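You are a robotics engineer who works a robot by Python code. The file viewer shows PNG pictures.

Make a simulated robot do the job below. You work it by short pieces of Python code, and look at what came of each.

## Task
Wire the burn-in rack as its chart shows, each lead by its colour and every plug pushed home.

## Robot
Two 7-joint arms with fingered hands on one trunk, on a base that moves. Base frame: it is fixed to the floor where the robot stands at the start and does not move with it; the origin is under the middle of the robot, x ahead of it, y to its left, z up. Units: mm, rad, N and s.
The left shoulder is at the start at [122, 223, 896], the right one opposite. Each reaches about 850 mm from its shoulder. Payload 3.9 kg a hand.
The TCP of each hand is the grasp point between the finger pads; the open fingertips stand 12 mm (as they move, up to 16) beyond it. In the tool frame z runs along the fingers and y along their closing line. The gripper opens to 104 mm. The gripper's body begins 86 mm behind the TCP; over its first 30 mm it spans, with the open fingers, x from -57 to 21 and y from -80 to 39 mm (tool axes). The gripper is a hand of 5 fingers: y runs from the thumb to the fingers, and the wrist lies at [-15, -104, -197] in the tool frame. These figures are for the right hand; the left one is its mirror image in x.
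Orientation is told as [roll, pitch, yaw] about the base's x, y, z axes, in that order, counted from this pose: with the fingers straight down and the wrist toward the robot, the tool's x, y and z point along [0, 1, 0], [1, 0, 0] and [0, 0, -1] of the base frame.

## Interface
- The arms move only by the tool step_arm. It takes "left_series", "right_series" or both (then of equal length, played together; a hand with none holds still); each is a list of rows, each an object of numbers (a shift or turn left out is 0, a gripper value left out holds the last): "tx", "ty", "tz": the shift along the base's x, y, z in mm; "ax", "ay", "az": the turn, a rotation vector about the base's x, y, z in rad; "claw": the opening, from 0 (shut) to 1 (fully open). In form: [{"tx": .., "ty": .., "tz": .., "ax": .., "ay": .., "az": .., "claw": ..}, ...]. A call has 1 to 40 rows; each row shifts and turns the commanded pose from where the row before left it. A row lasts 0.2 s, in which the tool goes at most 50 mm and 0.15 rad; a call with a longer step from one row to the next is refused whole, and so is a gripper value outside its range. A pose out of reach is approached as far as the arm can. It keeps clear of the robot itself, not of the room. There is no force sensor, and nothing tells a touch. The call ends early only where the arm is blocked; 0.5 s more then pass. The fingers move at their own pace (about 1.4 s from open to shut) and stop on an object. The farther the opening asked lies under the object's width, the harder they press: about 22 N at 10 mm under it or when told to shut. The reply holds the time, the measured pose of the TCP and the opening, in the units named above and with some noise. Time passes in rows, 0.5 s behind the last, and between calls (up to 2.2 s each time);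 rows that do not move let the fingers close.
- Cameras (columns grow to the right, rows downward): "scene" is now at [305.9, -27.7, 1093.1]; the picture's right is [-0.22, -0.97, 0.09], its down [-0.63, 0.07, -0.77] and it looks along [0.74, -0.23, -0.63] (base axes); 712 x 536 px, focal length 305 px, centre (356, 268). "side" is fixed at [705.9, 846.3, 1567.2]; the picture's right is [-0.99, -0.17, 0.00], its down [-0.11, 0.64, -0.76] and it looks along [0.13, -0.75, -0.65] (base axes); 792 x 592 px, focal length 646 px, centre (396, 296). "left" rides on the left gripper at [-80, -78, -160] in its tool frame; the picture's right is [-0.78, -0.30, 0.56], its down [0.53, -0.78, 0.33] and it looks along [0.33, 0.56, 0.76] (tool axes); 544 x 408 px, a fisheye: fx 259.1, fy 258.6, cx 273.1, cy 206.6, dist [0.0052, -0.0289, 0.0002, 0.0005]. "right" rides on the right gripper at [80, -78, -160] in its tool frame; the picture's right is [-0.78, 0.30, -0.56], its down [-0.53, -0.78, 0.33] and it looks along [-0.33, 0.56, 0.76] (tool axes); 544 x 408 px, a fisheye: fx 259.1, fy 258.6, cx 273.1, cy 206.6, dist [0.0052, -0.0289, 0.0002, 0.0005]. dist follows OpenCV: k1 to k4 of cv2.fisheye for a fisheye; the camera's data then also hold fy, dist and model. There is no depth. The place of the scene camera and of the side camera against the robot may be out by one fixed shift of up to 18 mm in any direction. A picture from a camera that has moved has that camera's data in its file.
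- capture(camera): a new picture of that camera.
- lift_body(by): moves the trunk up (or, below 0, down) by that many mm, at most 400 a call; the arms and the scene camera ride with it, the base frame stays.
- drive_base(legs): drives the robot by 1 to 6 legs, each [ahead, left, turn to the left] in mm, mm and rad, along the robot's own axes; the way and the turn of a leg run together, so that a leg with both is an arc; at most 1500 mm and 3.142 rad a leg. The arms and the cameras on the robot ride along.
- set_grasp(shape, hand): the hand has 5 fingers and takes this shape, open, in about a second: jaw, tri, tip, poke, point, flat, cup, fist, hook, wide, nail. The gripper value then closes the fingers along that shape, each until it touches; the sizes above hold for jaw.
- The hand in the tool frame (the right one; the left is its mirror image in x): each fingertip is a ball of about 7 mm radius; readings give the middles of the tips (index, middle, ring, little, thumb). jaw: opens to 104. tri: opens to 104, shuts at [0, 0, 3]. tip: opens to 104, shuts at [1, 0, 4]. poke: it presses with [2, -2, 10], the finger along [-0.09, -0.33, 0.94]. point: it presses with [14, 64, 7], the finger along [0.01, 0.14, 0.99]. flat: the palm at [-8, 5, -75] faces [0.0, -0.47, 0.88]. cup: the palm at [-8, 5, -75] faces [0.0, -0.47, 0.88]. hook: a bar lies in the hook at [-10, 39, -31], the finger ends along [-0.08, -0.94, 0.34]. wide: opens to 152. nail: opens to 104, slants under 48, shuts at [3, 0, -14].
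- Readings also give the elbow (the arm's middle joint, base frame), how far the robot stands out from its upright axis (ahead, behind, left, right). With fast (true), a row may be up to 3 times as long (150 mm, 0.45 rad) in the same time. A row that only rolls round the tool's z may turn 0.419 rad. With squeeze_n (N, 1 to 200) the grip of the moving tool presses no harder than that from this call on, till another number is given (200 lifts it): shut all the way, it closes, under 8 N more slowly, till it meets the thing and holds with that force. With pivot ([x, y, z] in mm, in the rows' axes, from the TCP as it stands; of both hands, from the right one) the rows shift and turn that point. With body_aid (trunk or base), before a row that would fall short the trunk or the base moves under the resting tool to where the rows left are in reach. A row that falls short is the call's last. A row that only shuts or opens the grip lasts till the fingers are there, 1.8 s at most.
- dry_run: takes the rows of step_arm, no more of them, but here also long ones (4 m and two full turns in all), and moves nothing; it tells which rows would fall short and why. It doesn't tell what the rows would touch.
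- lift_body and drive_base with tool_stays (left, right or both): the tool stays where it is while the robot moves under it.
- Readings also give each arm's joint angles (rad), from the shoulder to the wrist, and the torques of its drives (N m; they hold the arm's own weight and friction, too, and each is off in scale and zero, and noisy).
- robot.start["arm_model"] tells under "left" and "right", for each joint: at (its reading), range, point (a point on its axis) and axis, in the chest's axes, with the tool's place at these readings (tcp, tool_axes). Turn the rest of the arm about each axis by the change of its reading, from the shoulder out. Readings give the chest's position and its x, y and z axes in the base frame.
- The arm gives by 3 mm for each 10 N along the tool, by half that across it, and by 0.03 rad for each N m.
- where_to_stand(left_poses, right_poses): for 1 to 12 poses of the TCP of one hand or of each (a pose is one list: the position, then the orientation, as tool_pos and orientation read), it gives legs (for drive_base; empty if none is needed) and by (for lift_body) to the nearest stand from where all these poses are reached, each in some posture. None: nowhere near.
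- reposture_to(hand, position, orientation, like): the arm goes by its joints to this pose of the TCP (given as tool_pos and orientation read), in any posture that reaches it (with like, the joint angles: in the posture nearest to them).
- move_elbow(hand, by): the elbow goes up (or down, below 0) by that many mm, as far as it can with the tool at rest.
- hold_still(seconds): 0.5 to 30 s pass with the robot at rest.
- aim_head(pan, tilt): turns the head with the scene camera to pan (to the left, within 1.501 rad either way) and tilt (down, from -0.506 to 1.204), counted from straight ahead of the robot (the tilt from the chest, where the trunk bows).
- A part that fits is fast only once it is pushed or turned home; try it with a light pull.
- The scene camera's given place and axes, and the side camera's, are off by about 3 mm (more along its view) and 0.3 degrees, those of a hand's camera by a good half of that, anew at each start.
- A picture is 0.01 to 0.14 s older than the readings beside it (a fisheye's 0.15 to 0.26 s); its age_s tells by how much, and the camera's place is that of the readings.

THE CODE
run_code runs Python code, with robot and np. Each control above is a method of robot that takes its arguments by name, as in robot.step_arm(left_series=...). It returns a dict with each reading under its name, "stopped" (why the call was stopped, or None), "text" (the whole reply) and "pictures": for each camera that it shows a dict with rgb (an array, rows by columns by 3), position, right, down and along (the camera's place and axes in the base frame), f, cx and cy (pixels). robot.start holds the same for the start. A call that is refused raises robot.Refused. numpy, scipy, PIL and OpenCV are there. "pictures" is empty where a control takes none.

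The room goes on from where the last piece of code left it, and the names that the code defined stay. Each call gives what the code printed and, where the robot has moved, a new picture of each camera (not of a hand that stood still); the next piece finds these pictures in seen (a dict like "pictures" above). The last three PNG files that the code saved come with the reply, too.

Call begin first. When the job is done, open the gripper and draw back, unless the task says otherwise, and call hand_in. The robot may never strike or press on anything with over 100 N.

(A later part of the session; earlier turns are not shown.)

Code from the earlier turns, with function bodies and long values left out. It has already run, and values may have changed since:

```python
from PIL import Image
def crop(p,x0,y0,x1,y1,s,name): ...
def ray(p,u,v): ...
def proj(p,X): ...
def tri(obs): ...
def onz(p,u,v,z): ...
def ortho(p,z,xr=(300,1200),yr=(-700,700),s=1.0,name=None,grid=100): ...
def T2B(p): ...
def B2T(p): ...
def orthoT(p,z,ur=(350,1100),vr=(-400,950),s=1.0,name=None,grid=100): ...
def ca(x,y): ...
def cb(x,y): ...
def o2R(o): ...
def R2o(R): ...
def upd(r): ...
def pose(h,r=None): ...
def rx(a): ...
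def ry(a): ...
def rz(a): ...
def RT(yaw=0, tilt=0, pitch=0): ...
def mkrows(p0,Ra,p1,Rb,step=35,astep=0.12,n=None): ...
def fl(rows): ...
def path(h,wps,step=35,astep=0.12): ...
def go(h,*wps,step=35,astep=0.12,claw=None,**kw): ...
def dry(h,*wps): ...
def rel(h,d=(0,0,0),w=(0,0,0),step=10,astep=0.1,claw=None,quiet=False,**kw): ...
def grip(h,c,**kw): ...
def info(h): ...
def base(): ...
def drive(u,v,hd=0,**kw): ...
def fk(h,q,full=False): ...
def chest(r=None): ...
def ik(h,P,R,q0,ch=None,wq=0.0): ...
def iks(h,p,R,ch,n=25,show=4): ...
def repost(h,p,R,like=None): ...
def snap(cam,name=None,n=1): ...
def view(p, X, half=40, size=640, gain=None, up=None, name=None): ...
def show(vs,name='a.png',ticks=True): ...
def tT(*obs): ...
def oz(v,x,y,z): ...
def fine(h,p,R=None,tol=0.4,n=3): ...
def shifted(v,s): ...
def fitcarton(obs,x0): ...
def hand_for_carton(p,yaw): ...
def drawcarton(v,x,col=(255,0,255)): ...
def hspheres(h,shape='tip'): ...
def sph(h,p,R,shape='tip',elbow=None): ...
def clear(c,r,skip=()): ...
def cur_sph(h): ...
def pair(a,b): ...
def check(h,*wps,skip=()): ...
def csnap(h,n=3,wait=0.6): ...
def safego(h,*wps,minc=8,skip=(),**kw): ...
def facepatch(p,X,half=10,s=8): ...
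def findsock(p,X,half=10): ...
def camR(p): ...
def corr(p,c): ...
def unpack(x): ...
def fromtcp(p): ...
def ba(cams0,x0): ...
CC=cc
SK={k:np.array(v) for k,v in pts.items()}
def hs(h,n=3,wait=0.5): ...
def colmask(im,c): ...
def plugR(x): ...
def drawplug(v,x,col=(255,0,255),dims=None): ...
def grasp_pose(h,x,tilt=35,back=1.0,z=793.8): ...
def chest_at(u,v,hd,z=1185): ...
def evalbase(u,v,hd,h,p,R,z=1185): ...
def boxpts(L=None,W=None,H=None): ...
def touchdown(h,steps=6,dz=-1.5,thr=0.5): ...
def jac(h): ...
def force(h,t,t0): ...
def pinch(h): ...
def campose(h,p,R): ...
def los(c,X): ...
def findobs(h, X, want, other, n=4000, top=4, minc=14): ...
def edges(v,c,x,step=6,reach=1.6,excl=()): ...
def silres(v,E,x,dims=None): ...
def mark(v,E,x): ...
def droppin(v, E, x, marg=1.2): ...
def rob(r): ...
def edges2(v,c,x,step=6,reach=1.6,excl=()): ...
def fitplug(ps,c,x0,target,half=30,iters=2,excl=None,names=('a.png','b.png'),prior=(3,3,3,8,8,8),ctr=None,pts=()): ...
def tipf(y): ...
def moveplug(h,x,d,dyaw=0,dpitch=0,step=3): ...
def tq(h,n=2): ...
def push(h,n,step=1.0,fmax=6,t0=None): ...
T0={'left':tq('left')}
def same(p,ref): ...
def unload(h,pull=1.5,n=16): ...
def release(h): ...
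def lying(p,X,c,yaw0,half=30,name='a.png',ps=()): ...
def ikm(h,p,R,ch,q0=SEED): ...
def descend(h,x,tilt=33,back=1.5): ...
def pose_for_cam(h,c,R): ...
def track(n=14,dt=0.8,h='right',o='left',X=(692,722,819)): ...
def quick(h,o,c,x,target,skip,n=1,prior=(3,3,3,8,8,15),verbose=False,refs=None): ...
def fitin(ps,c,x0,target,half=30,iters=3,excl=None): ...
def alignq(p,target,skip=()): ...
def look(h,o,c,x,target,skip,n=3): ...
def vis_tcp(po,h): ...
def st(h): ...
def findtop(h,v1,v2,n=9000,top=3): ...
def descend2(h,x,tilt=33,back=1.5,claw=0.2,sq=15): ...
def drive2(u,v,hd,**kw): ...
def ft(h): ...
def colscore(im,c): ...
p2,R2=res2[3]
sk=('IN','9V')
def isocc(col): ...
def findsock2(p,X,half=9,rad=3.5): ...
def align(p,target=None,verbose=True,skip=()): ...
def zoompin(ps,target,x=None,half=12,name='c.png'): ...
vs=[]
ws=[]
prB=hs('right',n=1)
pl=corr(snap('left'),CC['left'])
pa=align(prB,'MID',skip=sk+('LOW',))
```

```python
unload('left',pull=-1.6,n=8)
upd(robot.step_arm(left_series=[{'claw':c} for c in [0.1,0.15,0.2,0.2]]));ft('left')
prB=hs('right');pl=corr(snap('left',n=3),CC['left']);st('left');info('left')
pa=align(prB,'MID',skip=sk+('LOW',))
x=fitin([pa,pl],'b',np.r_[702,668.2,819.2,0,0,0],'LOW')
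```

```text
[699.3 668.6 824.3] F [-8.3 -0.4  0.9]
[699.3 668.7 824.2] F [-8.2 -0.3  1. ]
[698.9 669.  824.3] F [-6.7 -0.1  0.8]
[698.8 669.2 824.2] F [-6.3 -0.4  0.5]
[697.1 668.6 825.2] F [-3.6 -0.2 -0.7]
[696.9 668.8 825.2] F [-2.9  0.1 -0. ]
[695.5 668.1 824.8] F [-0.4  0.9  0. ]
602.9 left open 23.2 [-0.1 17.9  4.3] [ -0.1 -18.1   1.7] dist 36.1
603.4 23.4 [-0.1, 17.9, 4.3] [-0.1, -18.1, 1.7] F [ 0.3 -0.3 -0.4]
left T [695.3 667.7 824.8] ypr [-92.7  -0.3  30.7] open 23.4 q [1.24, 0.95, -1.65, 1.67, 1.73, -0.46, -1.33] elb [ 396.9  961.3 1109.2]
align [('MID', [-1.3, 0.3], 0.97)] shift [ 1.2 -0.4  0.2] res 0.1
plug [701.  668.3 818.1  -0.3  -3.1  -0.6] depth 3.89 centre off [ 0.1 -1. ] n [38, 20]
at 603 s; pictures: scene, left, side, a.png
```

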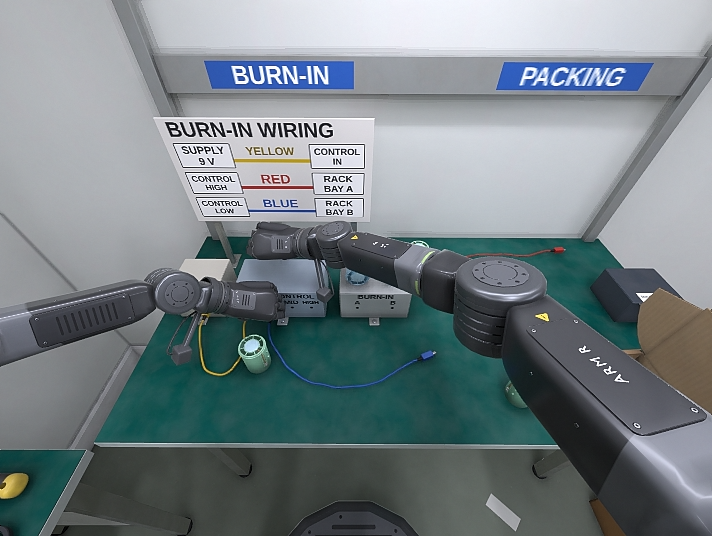

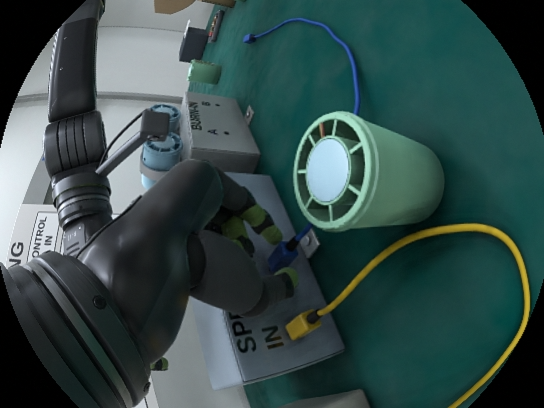

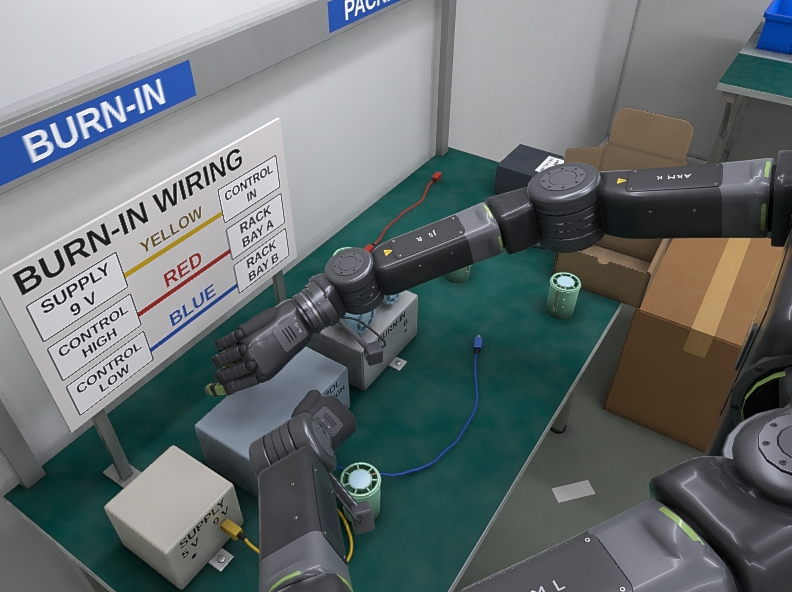

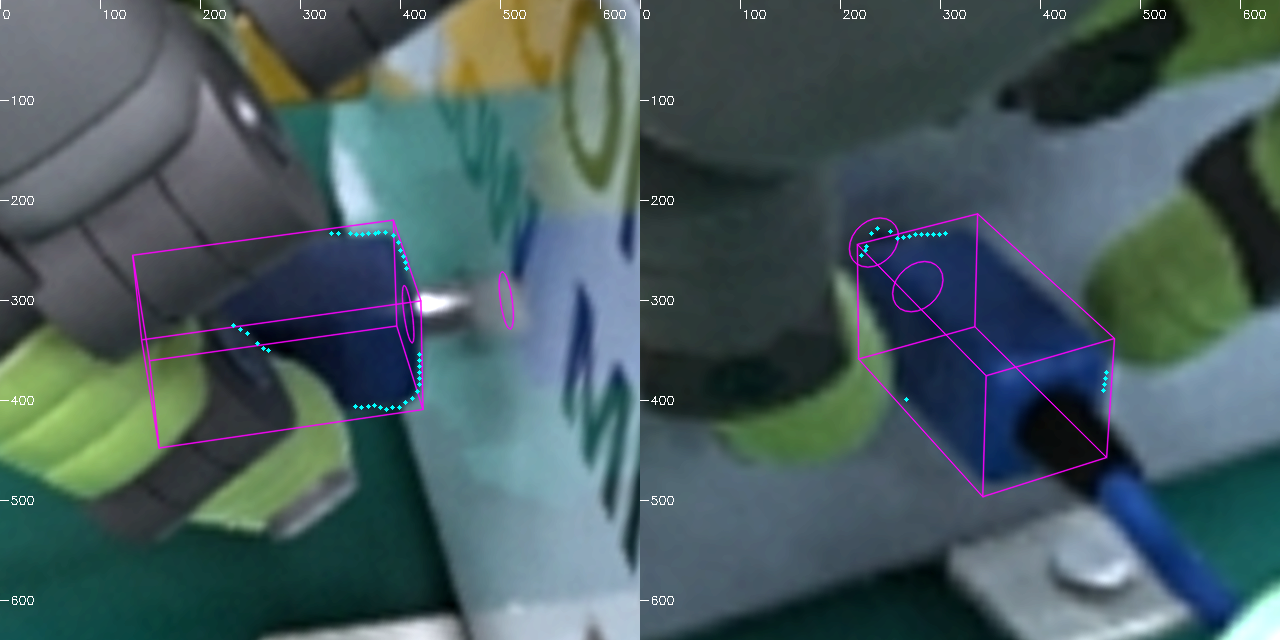

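```python
go('left',((696.5,668.2,822.0),RT(-90.4,33)),step=3,astep=0.03);fine('left',(696.5,668.2,822.0),RT(-90.4,33),n=1)
T0['left']=tq('left')
upd(robot.step_arm(left_series=[{'claw':c} for c in [0.16,0.12,0.08,0.0]],squeeze_n=8));st('left')
upd(robot.step_arm(left_series=[{'claw':0.0}]*2,squeeze_n=15));st('left')
prB=hs('right',n=1);pl=corr(snap('left'),CC['left']);st('left')
show([view(prB,SK['LOW']-[22,0,0],35),view(pl,SK['LOW']-[22,0,0],30)],'b.png')
```

```text
left T [697.3 668.9 821.8] ypr [-90.4   0.1  33.2] open 23.4 q [1.27, 0.95, -1.72, 1.7, 1.59, -0.37, -1.19] elb [ 395.8  958.5 1113.2]
left T [697.4 668.5 822.4] ypr [-90.3  -0.1  32.9] open 23.4 q [1.27, 0.95, -1.72, 1.71, 1.58, -0.37, -1.17] elb [ 395.8  958.5 1113.2]
608.6 15.2 [-1.8, 10.7, 3.6] [-0.6, -12.1, 2.3] F [0.1 0.4 0.7]
609.5 12.2 [-3.5, 9.2, 3.2] [-0.6, -12.1, 2.3] F [1.5 1.4 1.1]
610.0 12.2 [-3.5, 9.2, 3.2] [-0.6, -12.1, 2.3] F [2.4 1.6 1. ]
at 610 s; pictures: scene, left, side, b.png
```

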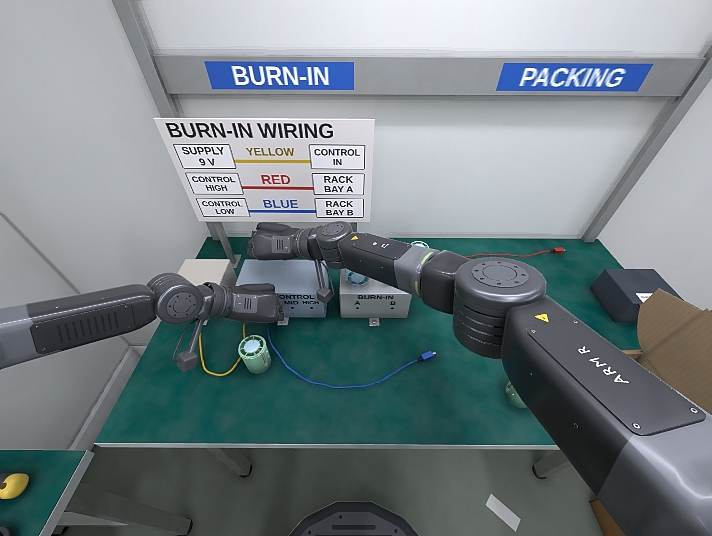

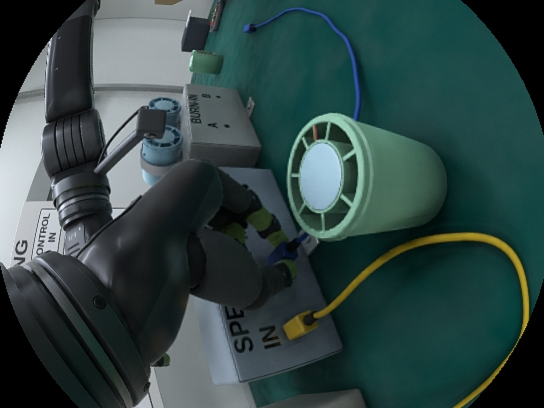

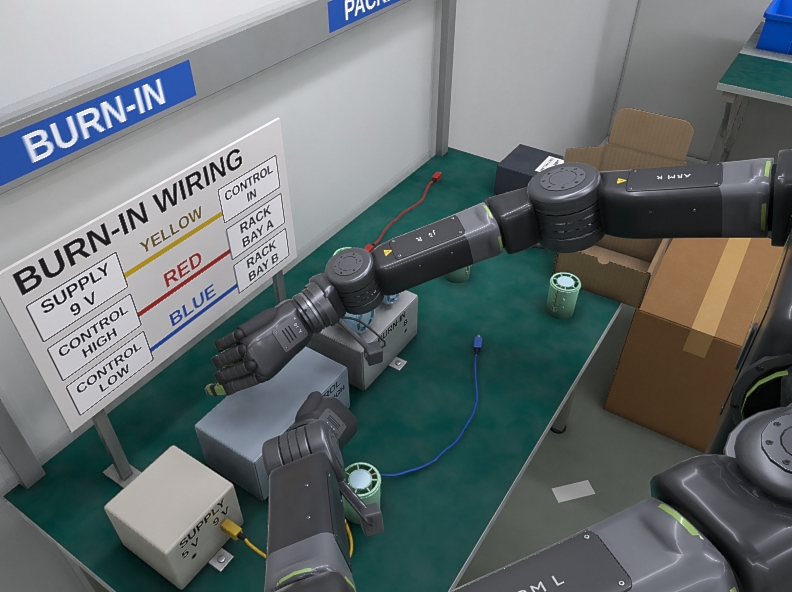

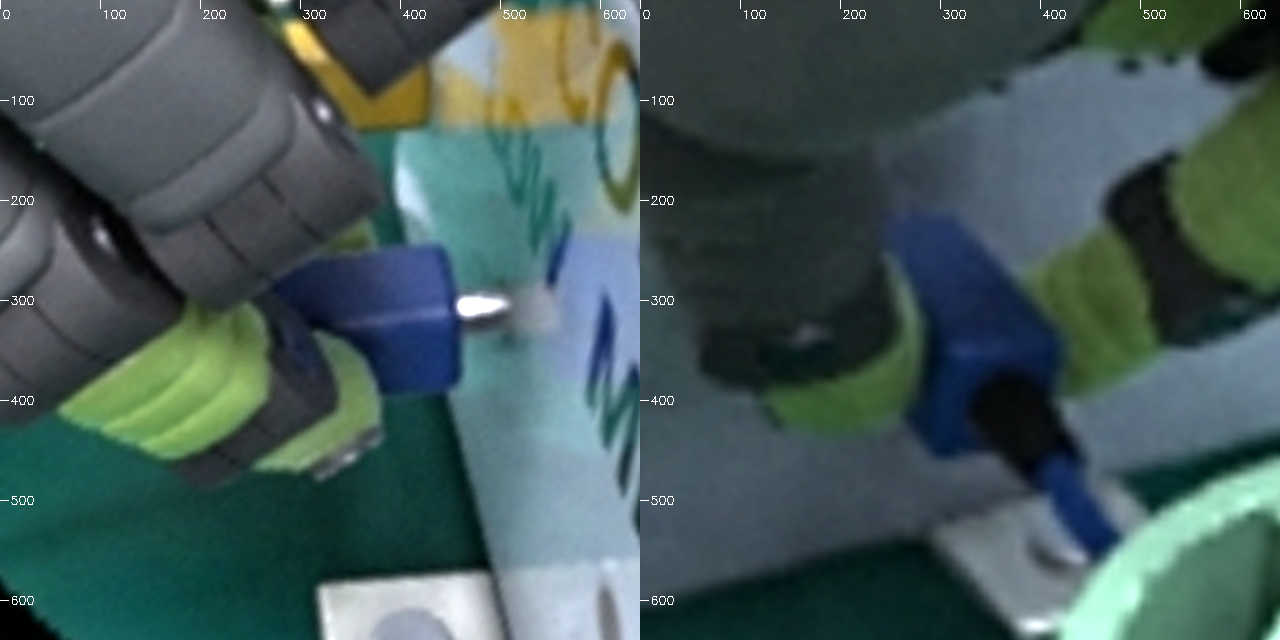

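```python
F=push('left',12,1.0,14)
prB=hs('right',n=1);pl=corr(snap('left'),CC['left']);st('left')
show([view(prB,SK['LOW']-[22,0,0],35),view(pl,SK['LOW']-[22,0,0],30)],'b.png')
```

```text
[698.5 669.7 822.4] F [1.4 1.  1.8] [-3.5, 9.2, 3.2] [-0.6, -12.1, 2.3] 12.1
[698.9 669.4 822.2] F [-0.2  1.5  1.6] [-3.5, 9.2, 3.2] [-2.1, -13.0, 1.5] 12.5
[697.9 668.5 822.7] F [-0.2 -0.1 -0.4] [-4.0, 11.2, 2.6] [-1.6, -10.3, 2.2] 12.5
[698.5 668.5 823. ] F [-3.7  0.2  1.1] [-3.6, 10.9, 2.7] [-2.4, -11.7, 1.7] 12.4
[699.1 668.7 822.7] F [-4.4  0.2  1.4] [-3.2, 10.7, 3.1] [-2.4, -11.7, 1.7] 12.4
[699.5 668.6 822.6] F [-6.3  0.4  1.7] [-4.0, 9.7, 3.2] [-3.9, -11.8, 2.1] 12.4
[699.7 668.4 822.5] F [-6.4  0.3  1.5] [-4.0, 9.7, 3.2] [-3.9, -11.8, 2.1] 12.5
[699.8 667.9 821.6] F [-8.1  0.5  1.6] [-4.0, 9.7, 3.2] [-3.9, -11.8, 2.1] 12.5
[700.3 668.1 822.1] F [-9.9 -0.4  1.1] [-3.6, 11.6, 3.0] [-3.8, -11.5, 2.6] 12.5
[700.5 667.5 822. ] F [-10.2  -0.9   1. ] [-3.6, 11.6, 3.0] [-5.3, -11.3, 2.6] 12.5
[700.9 667.6 821.9] F [-11.9  -0.6   1.8] [-3.6, 11.6, 3.0] [-5.3, -11.3, 2.6] 12.5
[702.6 666.7 822.5] F [-13.1  -0.    2.2] [-5.5, 10.8, 3.2] [-6.2, -10.7, 2.4] 12.5
615.7 11.9 [-5.5, 10.8, 3.2] [-6.2, -10.7, 2.4] F [-13.1  -0.3   1.7]
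at 616 s; pictures: scene, left, side, b.png
```

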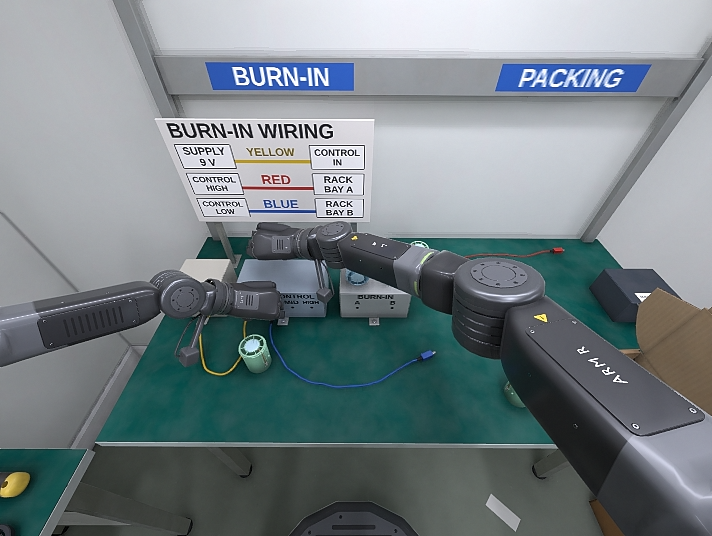

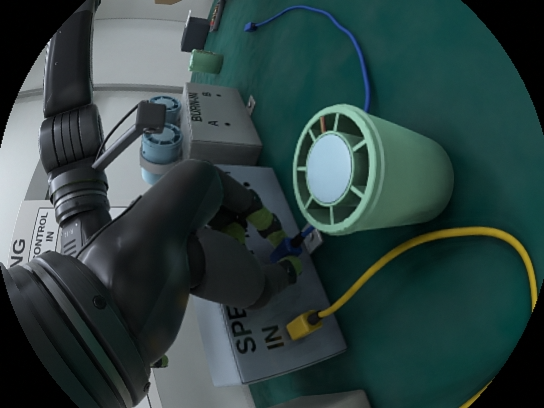

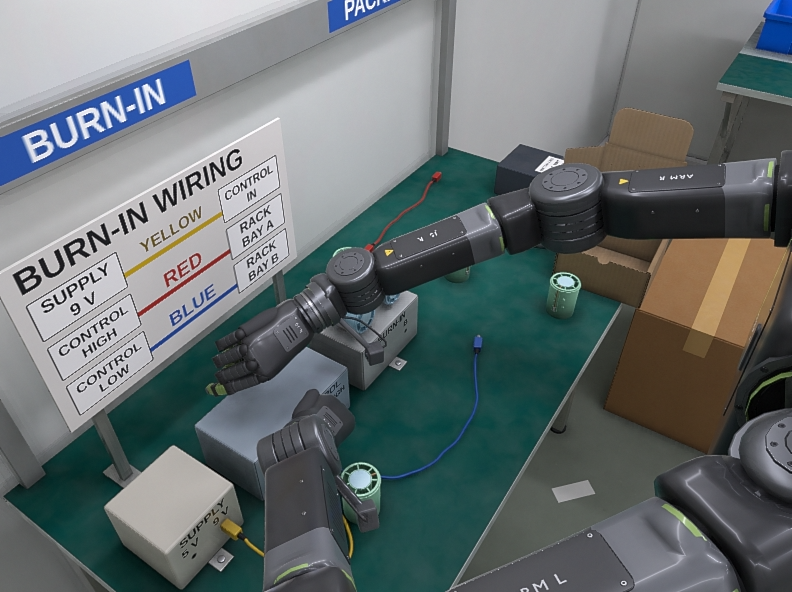

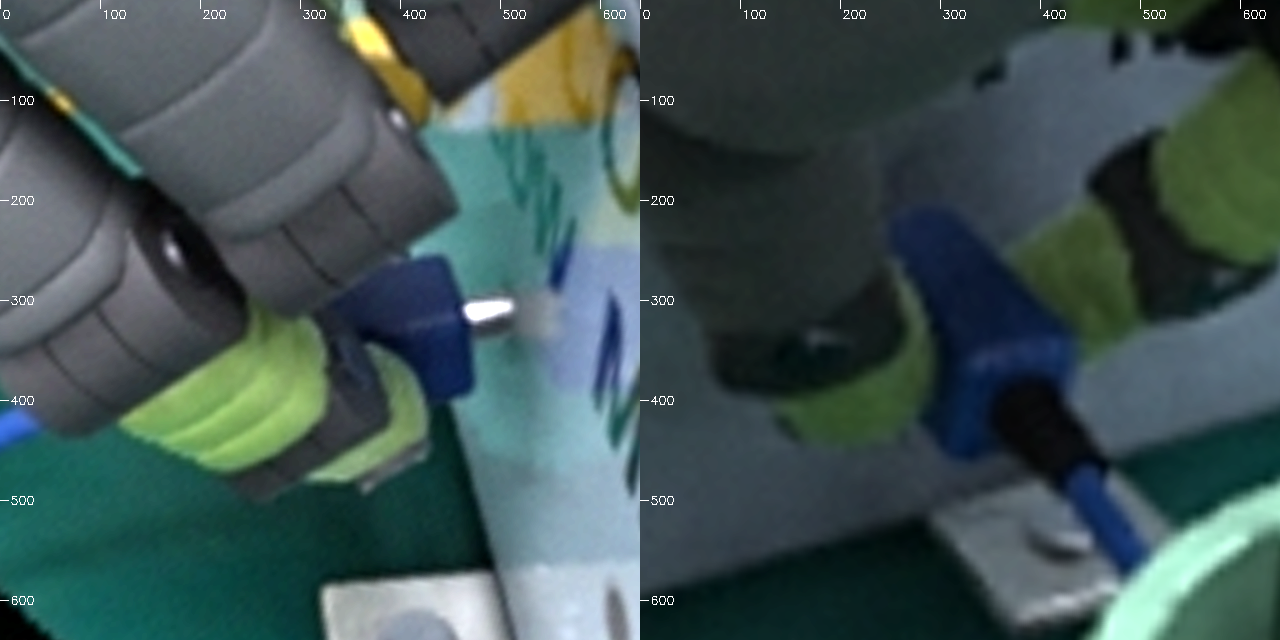

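```python
pa=align(prB,'MID',skip=sk+('LOW',))
x=fitin([pa,pl],'b',np.r_[702,668.2,819.2,0,0,0],'LOW')
Image.open('a.png').save('c.png')
for i in range(2):
    rel('left',(0,0.3,1.0),quiet=True);st('left');info('left')
prB=hs('right',n=1);pl=corr(snap('left'),CC['left']);st('left')
show([view(prB,SK['LOW']-[22,0,0],35),view(pl,SK['LOW']-[22,0,0],30)],'b.png')
```

```text
align [('MID', [-0.9, 0.4], 0.96)] shift [ 0.9 -0.1  0.2] res 0.1
plug [701.2 667.  816.2   3.7  -9.4   1.8] depth 3.78 centre off [-1.1 -3. ] n [31, 3]
616.1 11.9 [-5.5, 10.8, 3.2] [-6.2, -10.7, 2.4] F [-11.8  -0.9  -0. ]
left T [702.6 666.6 822.9] ypr [-90.5   0.   32.5] open 11.9 q [1.26, 0.94, -1.7, 1.67, 1.64, -0.39, -1.22] elb [ 401.6  955.5 1112.8]
616.5 12.2 [-3.6, 11.3, 3.8] [-4.9, -11.8, 2.0] F [-11.2  -2.1  -0.2]
left T [702.6 668.3 823.9] ypr [-90.5   0.   32.5] open 12.2 q [1.26, 0.94, -1.7, 1.67, 1.64, -0.4, -1.23] elb [ 401.6  958.1 1114.2]
617.0 12.2 [-4.0, 11.2, 3.5] [-4.9, -11.8, 2.0] F [-11.7  -1.5   0.4]
at 617 s; pictures: scene, side, a.png, c.png, b.png
```

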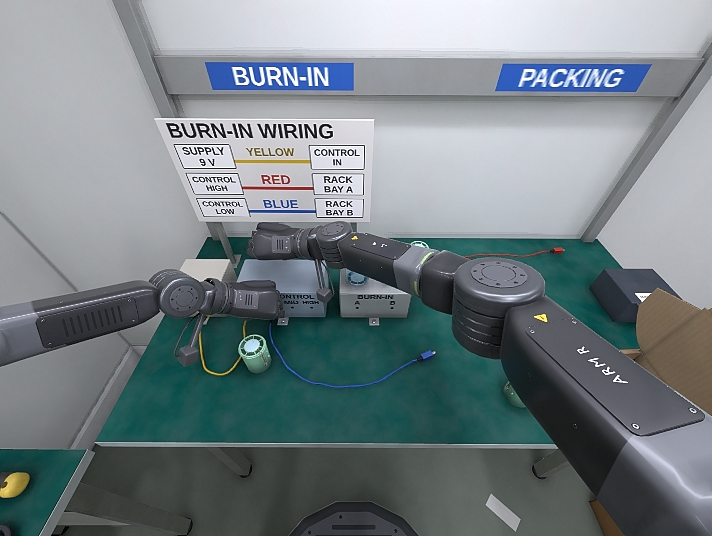

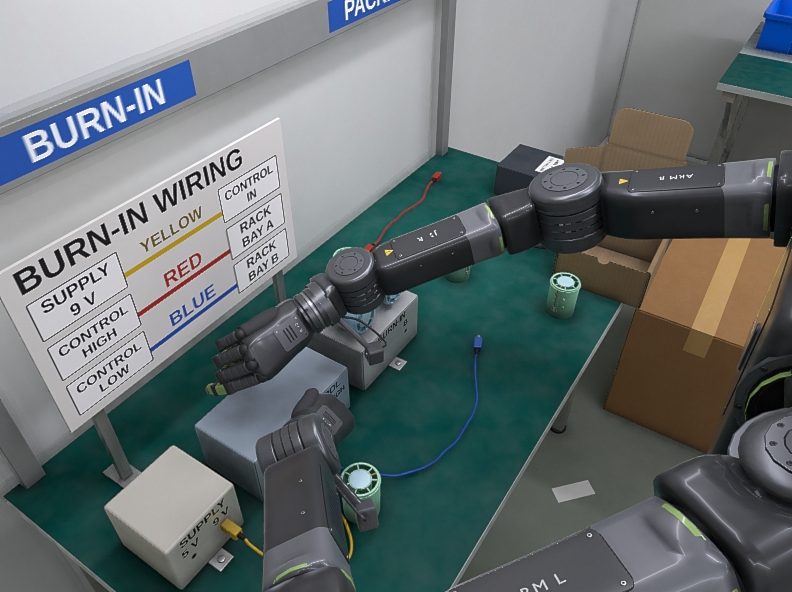

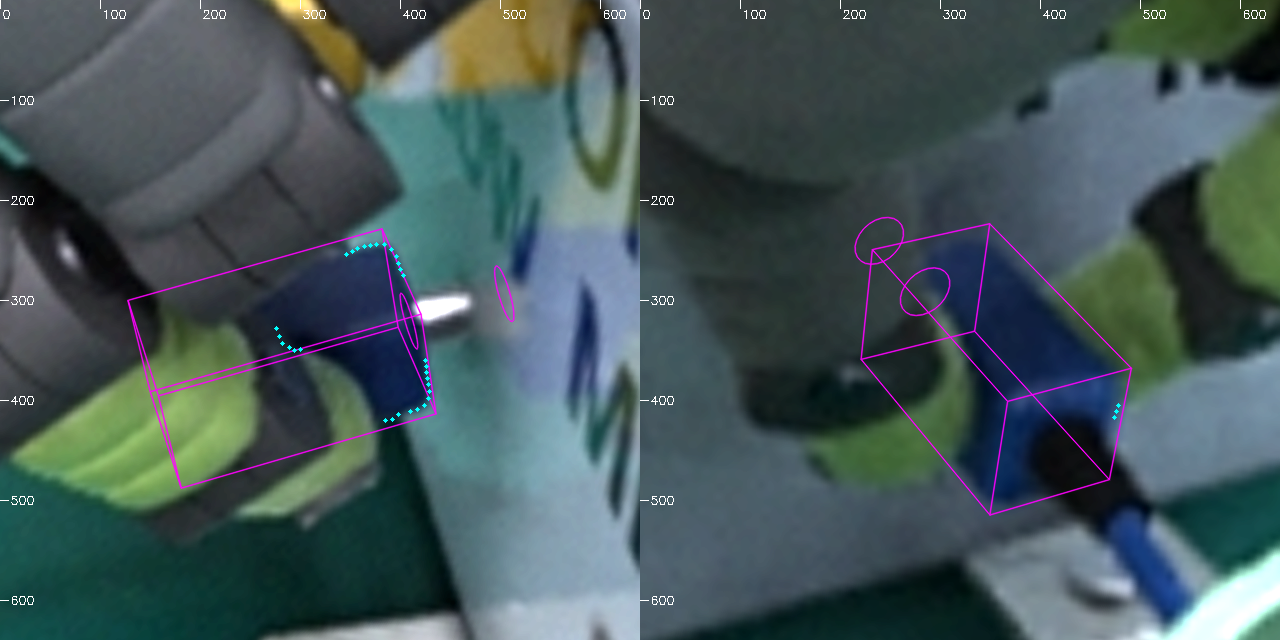

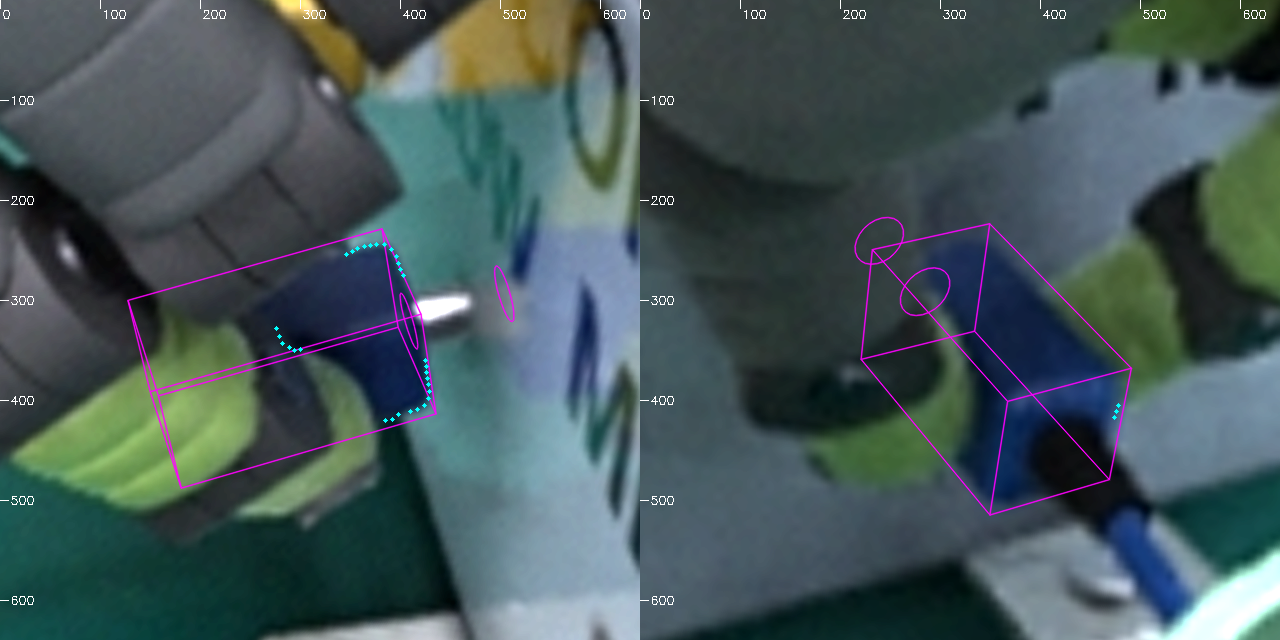

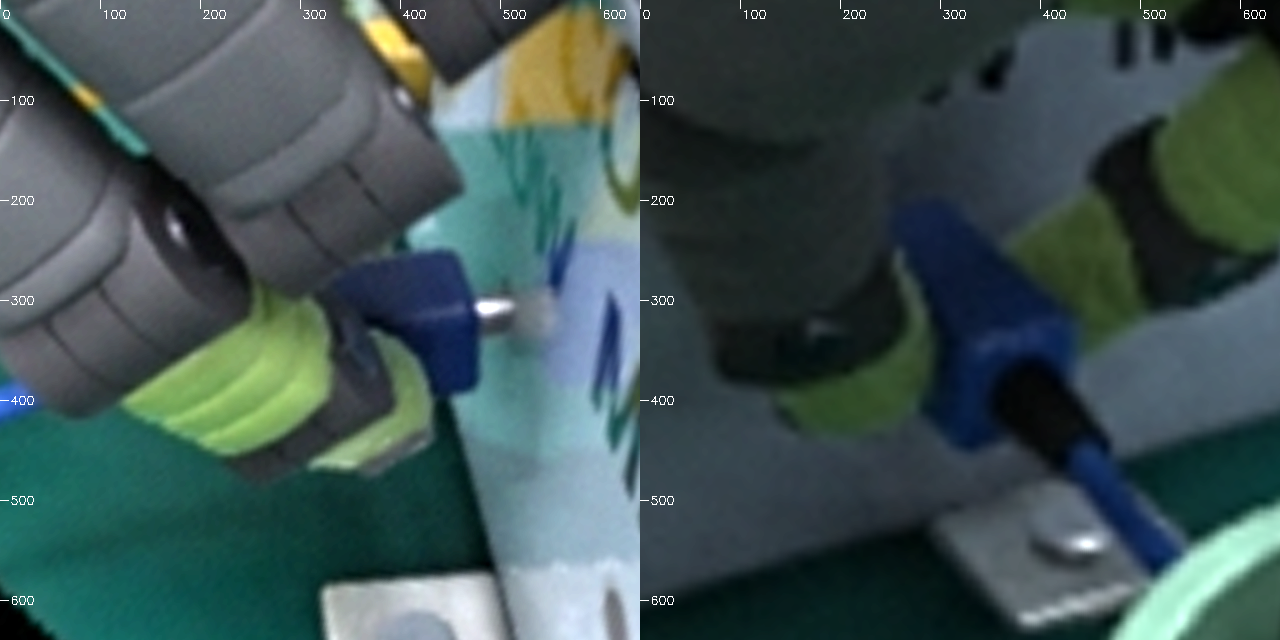

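```python
rel('left',(0.5,-0.3,0.9),quiet=True);st('left')
F=push('left',5,1.0,15)
prB=hs('right',n=1);pl=corr(snap('left'),CC['left']);st('left')
show([view(prB,SK['LOW']-[22,0,0],35),view(pl,SK['LOW']-[22,0,0],30)],'b.png')
```

```text
617.7 10.9 [-4.2, 11.0, 2.6] [-4.1, -12.0, 2.9] F [-8.3 -0.3  0.1]
[705.  667.2 824.7] F [-8.  -0.6  0.3] [-4.2, 11.0, 2.6] [-4.1, -12.0, 2.9] 10.9
[705.7 667.6 825.5] F [-9.1  0.4 -0.2] [-4.1, 9.6, 3.3] [-4.1, -12.0, 2.9] 10.9
[705.9 667.8 825.7] F [-11.5   0.6   0.8] [-4.1, 9.6, 3.3] [-4.1, -12.0, 2.9] 10.9
[706.1 667.6 825.6] F [-13.2   1.4   1.2] [-4.1, 9.6, 3.3] [-4.1, -12.0, 2.9] 10.9
[706.1 667.6 825.5] F [-13.7   0.7   1.8] [-4.1, 9.6, 3.3] [-4.1, -12.0, 2.9] 10.9
620.5 10.9 [-4.1, 9.6, 3.3] [-4.1, -12.0, 2.9] F [-13.6   0.8   2. ]
at 620 s; pictures: scene, left, side, b.png
```

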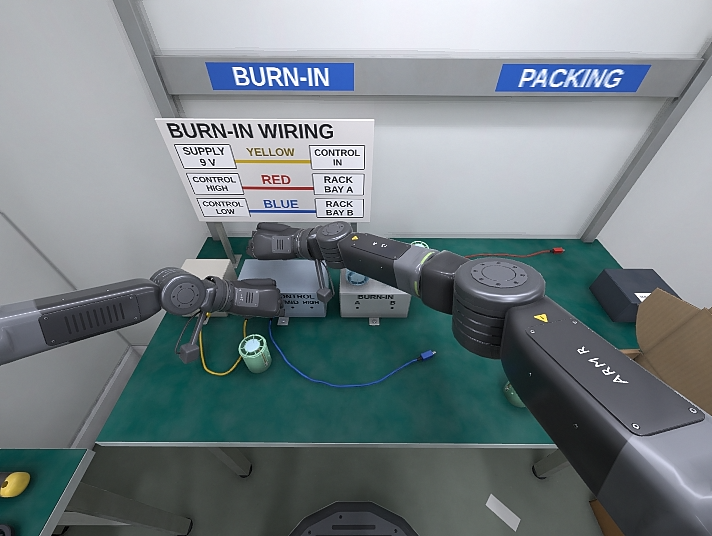

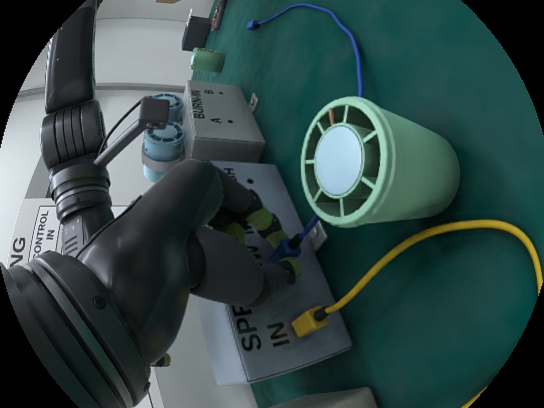

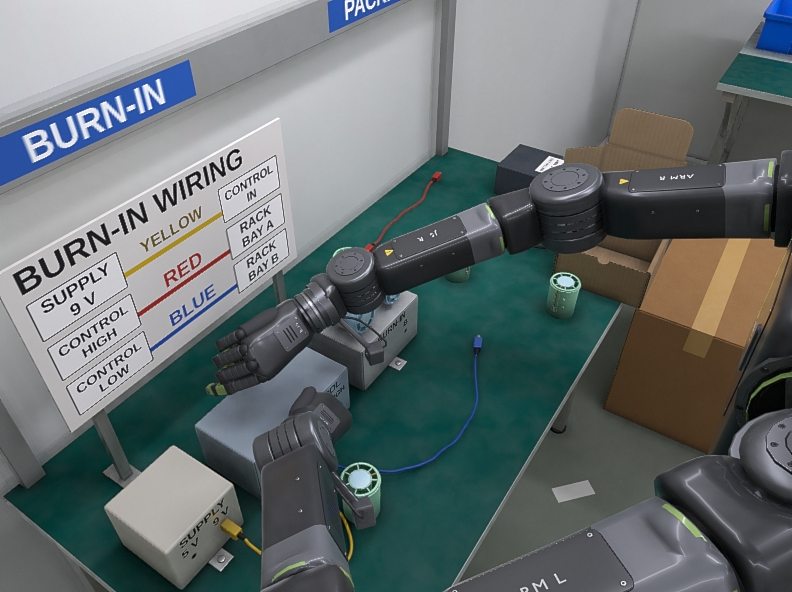

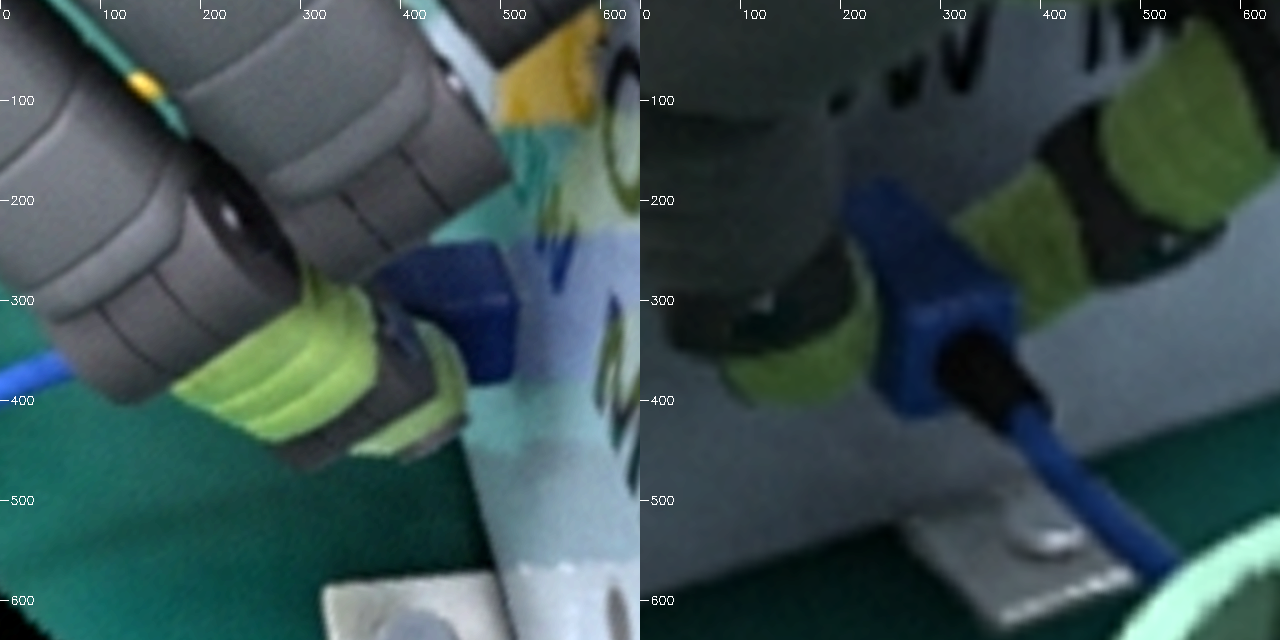

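```python
rel('left',(0.8,0.3,0.4),quiet=True);st('left')
F=push('left',2,1.0,16)
unload('left',pull=1.5)
rel('left',(0.7,0,0),quiet=True);st('left')
upd(robot.step_arm(left_series=[{'claw':c} for c in [0.1,0.16,0.22,0.22]]));ft('left')
rel('left',(-6,0,25),step=6,quiet=True);rel('left',(-10,0,40),step=12)
prB=hs('right');pl=hs('left')
pa=align(prB,'MID',skip=sk+('LOW',));pb=align(pl,'MID',skip=sk+('LOW',))
x=fitin([pa,pb],'b',np.r_[706,668.2,819.2,0,0,0],'LOW')
```

```text
620.7 10.9 [-4.1, 9.6, 3.3] [-4.1, -12.0, 2.9] F [-14.5   0.3   1.5]
[706.2 668.8 824.7] F [-16.8   0.8   1.3] [-4.1, 9.6, 3.3] [-3.7, -11.2, 3.1] 11.3
[706.2 668.7 824.7] F [-15.4   0.6   0.8]
[706.2 668.6 824.7] F [-13.1   0.3   0.3]
[706.1 668.7 824.8] F [-11.4   0.   -0.1]
[706.  668.7 824.8] F [-9.8 -0.1 -0.1]
[705.8 668.8 824.8] F [-8.5 -0.2 -0.1]
[705.6 668.8 824.8] F [-7.5 -0.3 -0.1]
[705.6 668.8 824.8] F [-6.8 -0.8 -0.7]
[705.2 667.5 825.2] F [-5.8 -0.8 -0.4]
[705.  667.4 825.1] F [-3.3 -0.3 -1.6]
[705.  667.9 825.5] F [-2.   0.1 -1.4]
[705.  667.9 825.7] F [-1.2 -0.6 -2.4]
[704.8 668.  825.8] F [ 0.5 -0.6 -2.6]
[704.6 668.1 826. ] F [ 2.5 -0.4 -2.6]
626.4 11.8 [-4.4, 10.4, 4.4] [-3.6, -10.9, 1.4] F [ 2.4 -0.9 -2.5]
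628.4 left open 22.6 [-0.6 18.   4. ] [ -1.  -19.1   3.2] dist 37.1
left T [687.7 669.5 892.1] ypr [-90.2  -0.1  33. ] open 22.4 q [1.39, 1.03, -1.68, 1.85, 1.55, -0.49, -1.04] elb [ 381.8  975.4 1144.8]
align [('MID', [0.4, 0.7], 0.97)] shift [-0.1  0.6  0.4] res 0.1
align [('MID', [-0.5, 1.8], 0.98), ('HIGH', [-0.3, 1.6], 0.97)] shift [ 0.4 -0.7  1.1] res 0.6
plug [706.4 668.6 819.7  -0.4   1.9  -5.1] depth 9.38 centre off [0.4 0.5] n [148, 58]
at 632 s; pictures: scene, left, side, a.png
```

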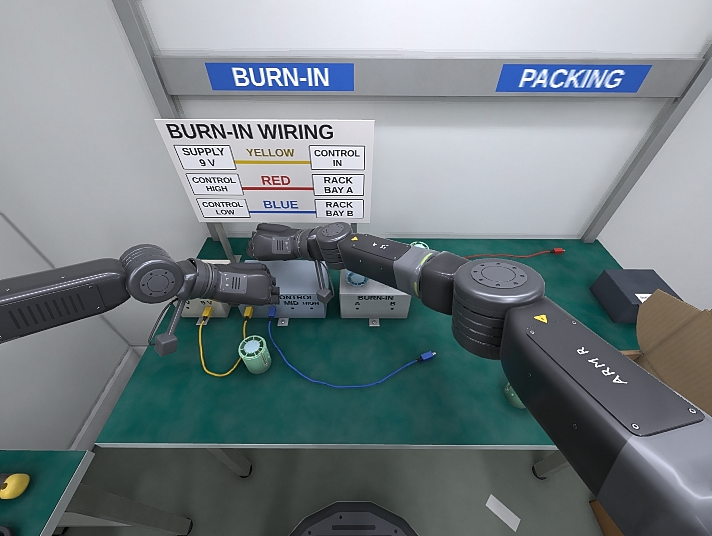

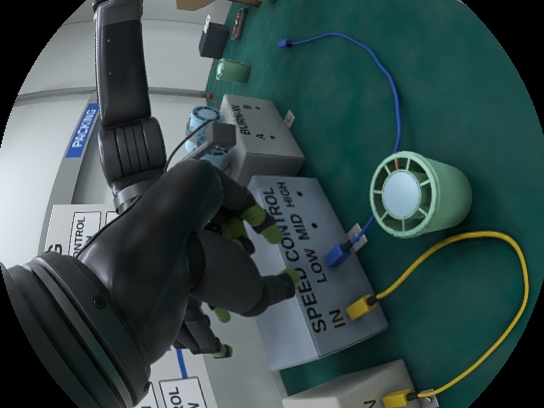

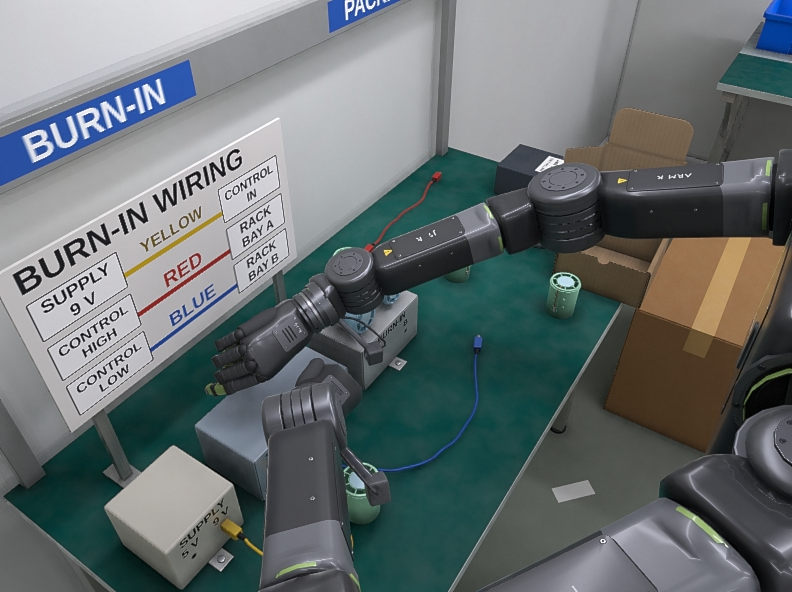

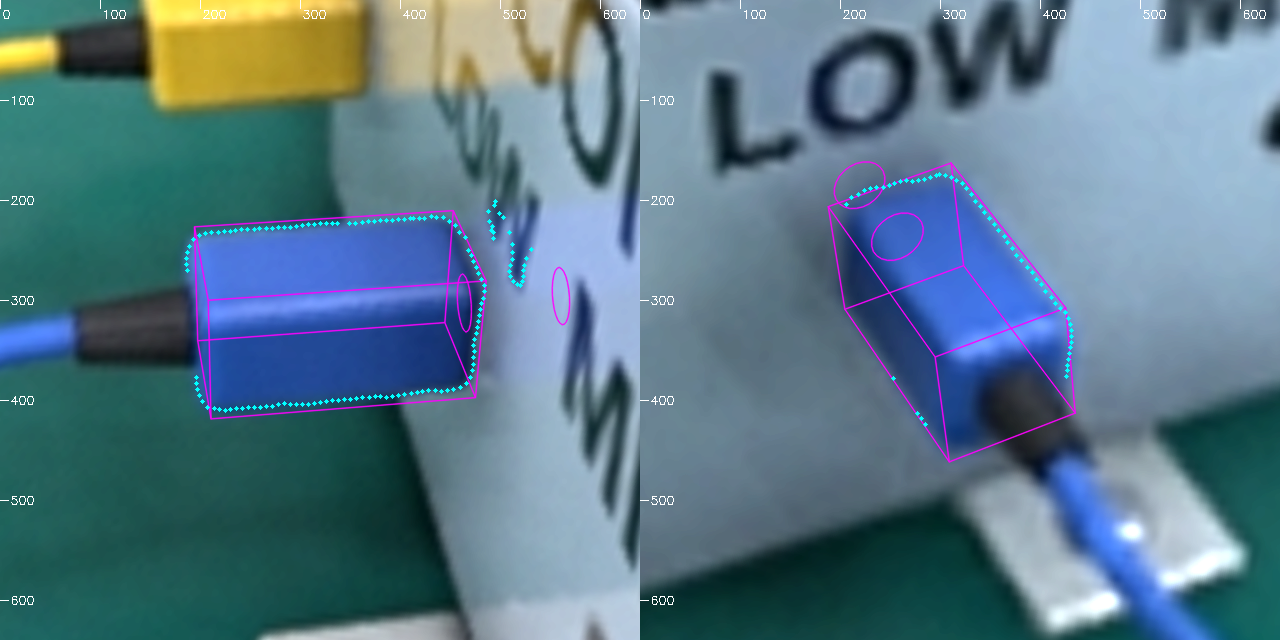

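```python
W=[((640,720,980),RT(-85,35))];check('left',*W);go('left',*W,step=25)
rt=findtop('right',668,722)
pt,Rt=rt[0];check('right',(p2+[0,-10,30],R2),(pt,Rt))
```

```text
-> [640. 720. 980.] clear (54.8, 'ctrl', 7) other 41 ikerr 0.000 mg 0.40 elb [ 307.6 1019.  1176.2]
left T [640.8 720.2 978.8] ypr [-84.8   0.2  35.2] open 22.4 q [1.51, 1.31, -1.59, 2.12, 1.52, -0.64, -0.9] elb [ 303.  1018.2 1175.9]
Traceback (most recent call last):
  File "code142", line 3, in <module>
    pt,Rt=rt[0];check('right',(p2+[0,-10,30],R2),(pt,Rt))
          ~~^^^
IndexError: list index out of range
at 634 s; pictures: scene, left, side
```

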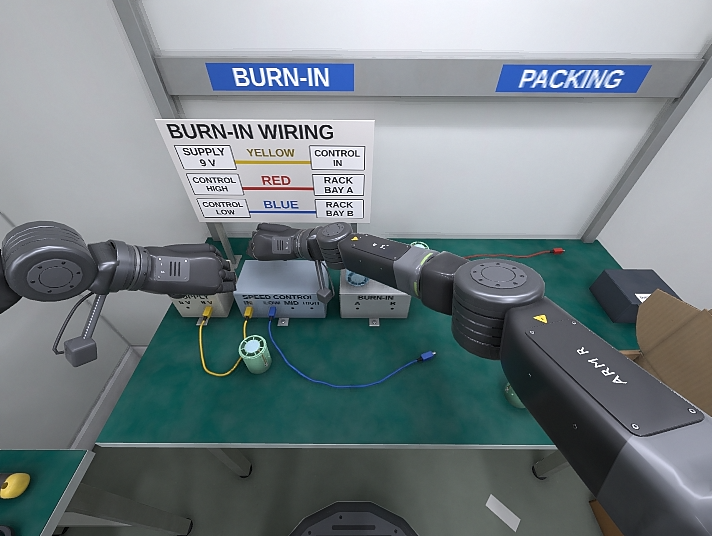

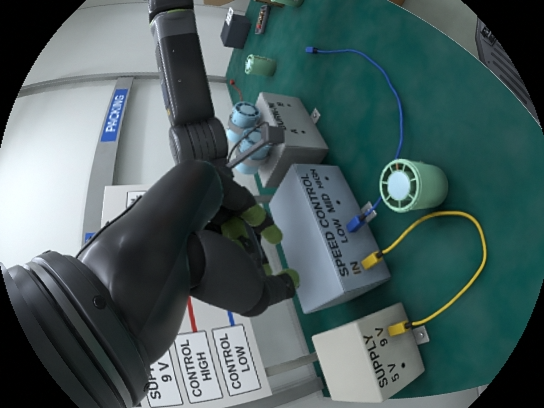

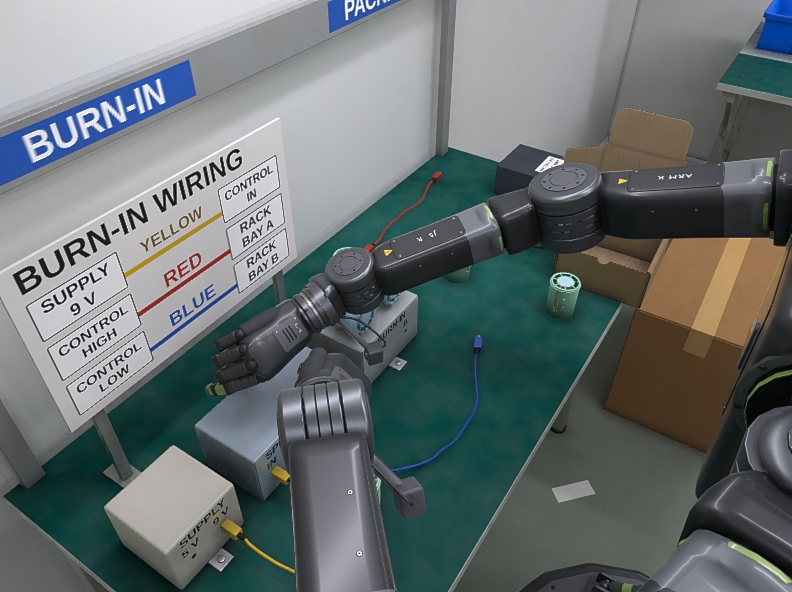

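```python
Rt=RT(95,-55,-22);pt,_=pose_for_cam('right',(717.0,560,935),Rt);print(pt)
check('right',(pt,Rt));print(dry('right',(pt,Rt)))
```

```text
[848.1 704.7 932.2]
 -> [848.1 704.7 932.2] clear (18.0, 'rackfans', 4) other 106 ikerr 0.000 mg 0.09 elb [ 498.8  381.  1102.8]
every row is in reach
right fingertips at the last pose, as now bent (base frame): [[1062.0, 331.0, 935.0], [1024.0, 297.0, 964.0], [1026.0, 290.0, 981.0], [1026.0, 287.0, 994.0], [1061.0, 285.0, 926.0]]
at 634 s; pictures: scene, side
```

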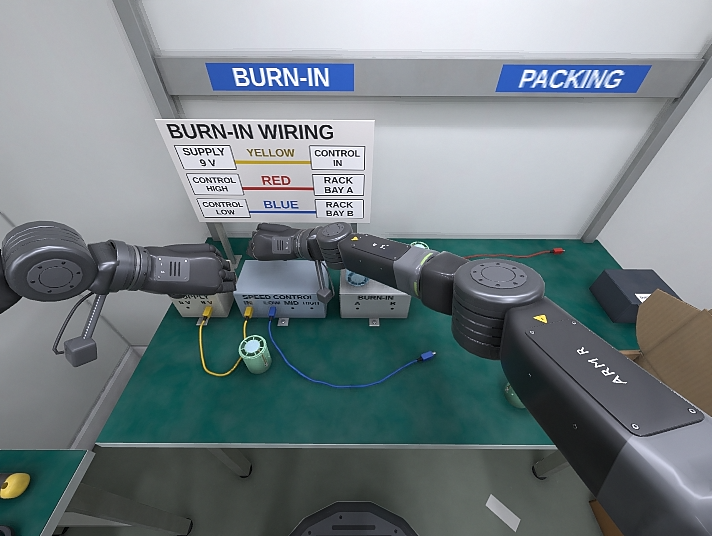

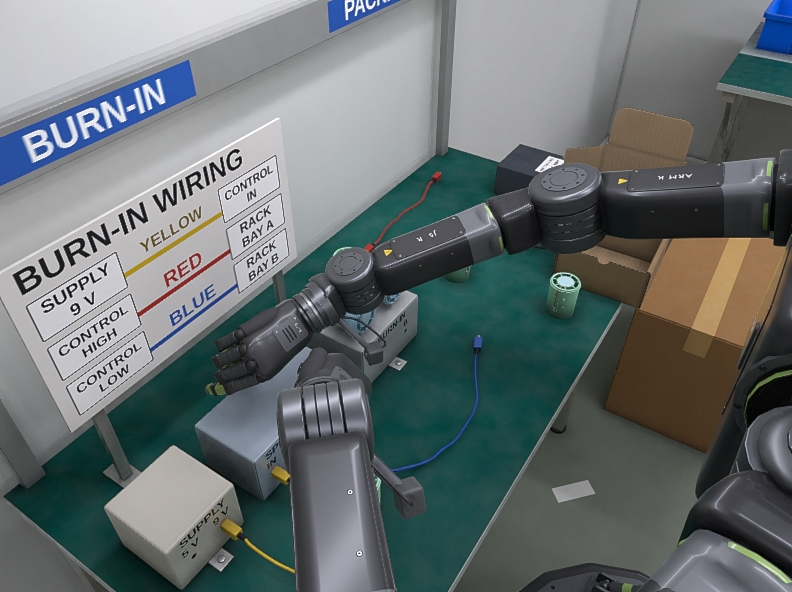

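```python
sc=snap('scene');s=snap('side')
print(oz(sc,427,356,786),oz(sc,436,353,786),oz(sc,420,359,786),oz(s,478,343,786))
W=[((770,620,1000),RT(80,-55,-18)),((660,400,980),RT(45,-42,-5)),((615,290,900),RT(20,-33))]
check('right',*W);print(dry('right',*W))
```

```text
[622.6 329.3 786. ] [629.8 308.4 786. ] [615.5 345.6 786. ] [621.4 326.8 786. ]
 -> [ 770.  620. 1000.] clear (41.9, 'rackfans', 3) other 64 ikerr 0.000 mg 0.41 elb [ 527.5  218.  1211.6]
 -> [660. 400. 980.] clear (59.2, 'rackfans', 8) other 69 ikerr 0.000 mg 0.32 elb [ 490.1  117.  1249.8]
 -> [615. 290. 900.] clear (71.3, 'rackfans', 9) other 228 ikerr 0.000 mg 0.27 elb [ 467.3   68.6 1200.4]
every row is in reach
right fingertips at the last pose, as now bent (base frame): [[702.0, 17.0, 897.0], [676.0, 39.0, 945.0], [673.0, 30.0, 960.0], [672.0, 25.0, 972.0], [655.0, 20.0, 898.0]]
at 634 s; pictures: scene, side
```

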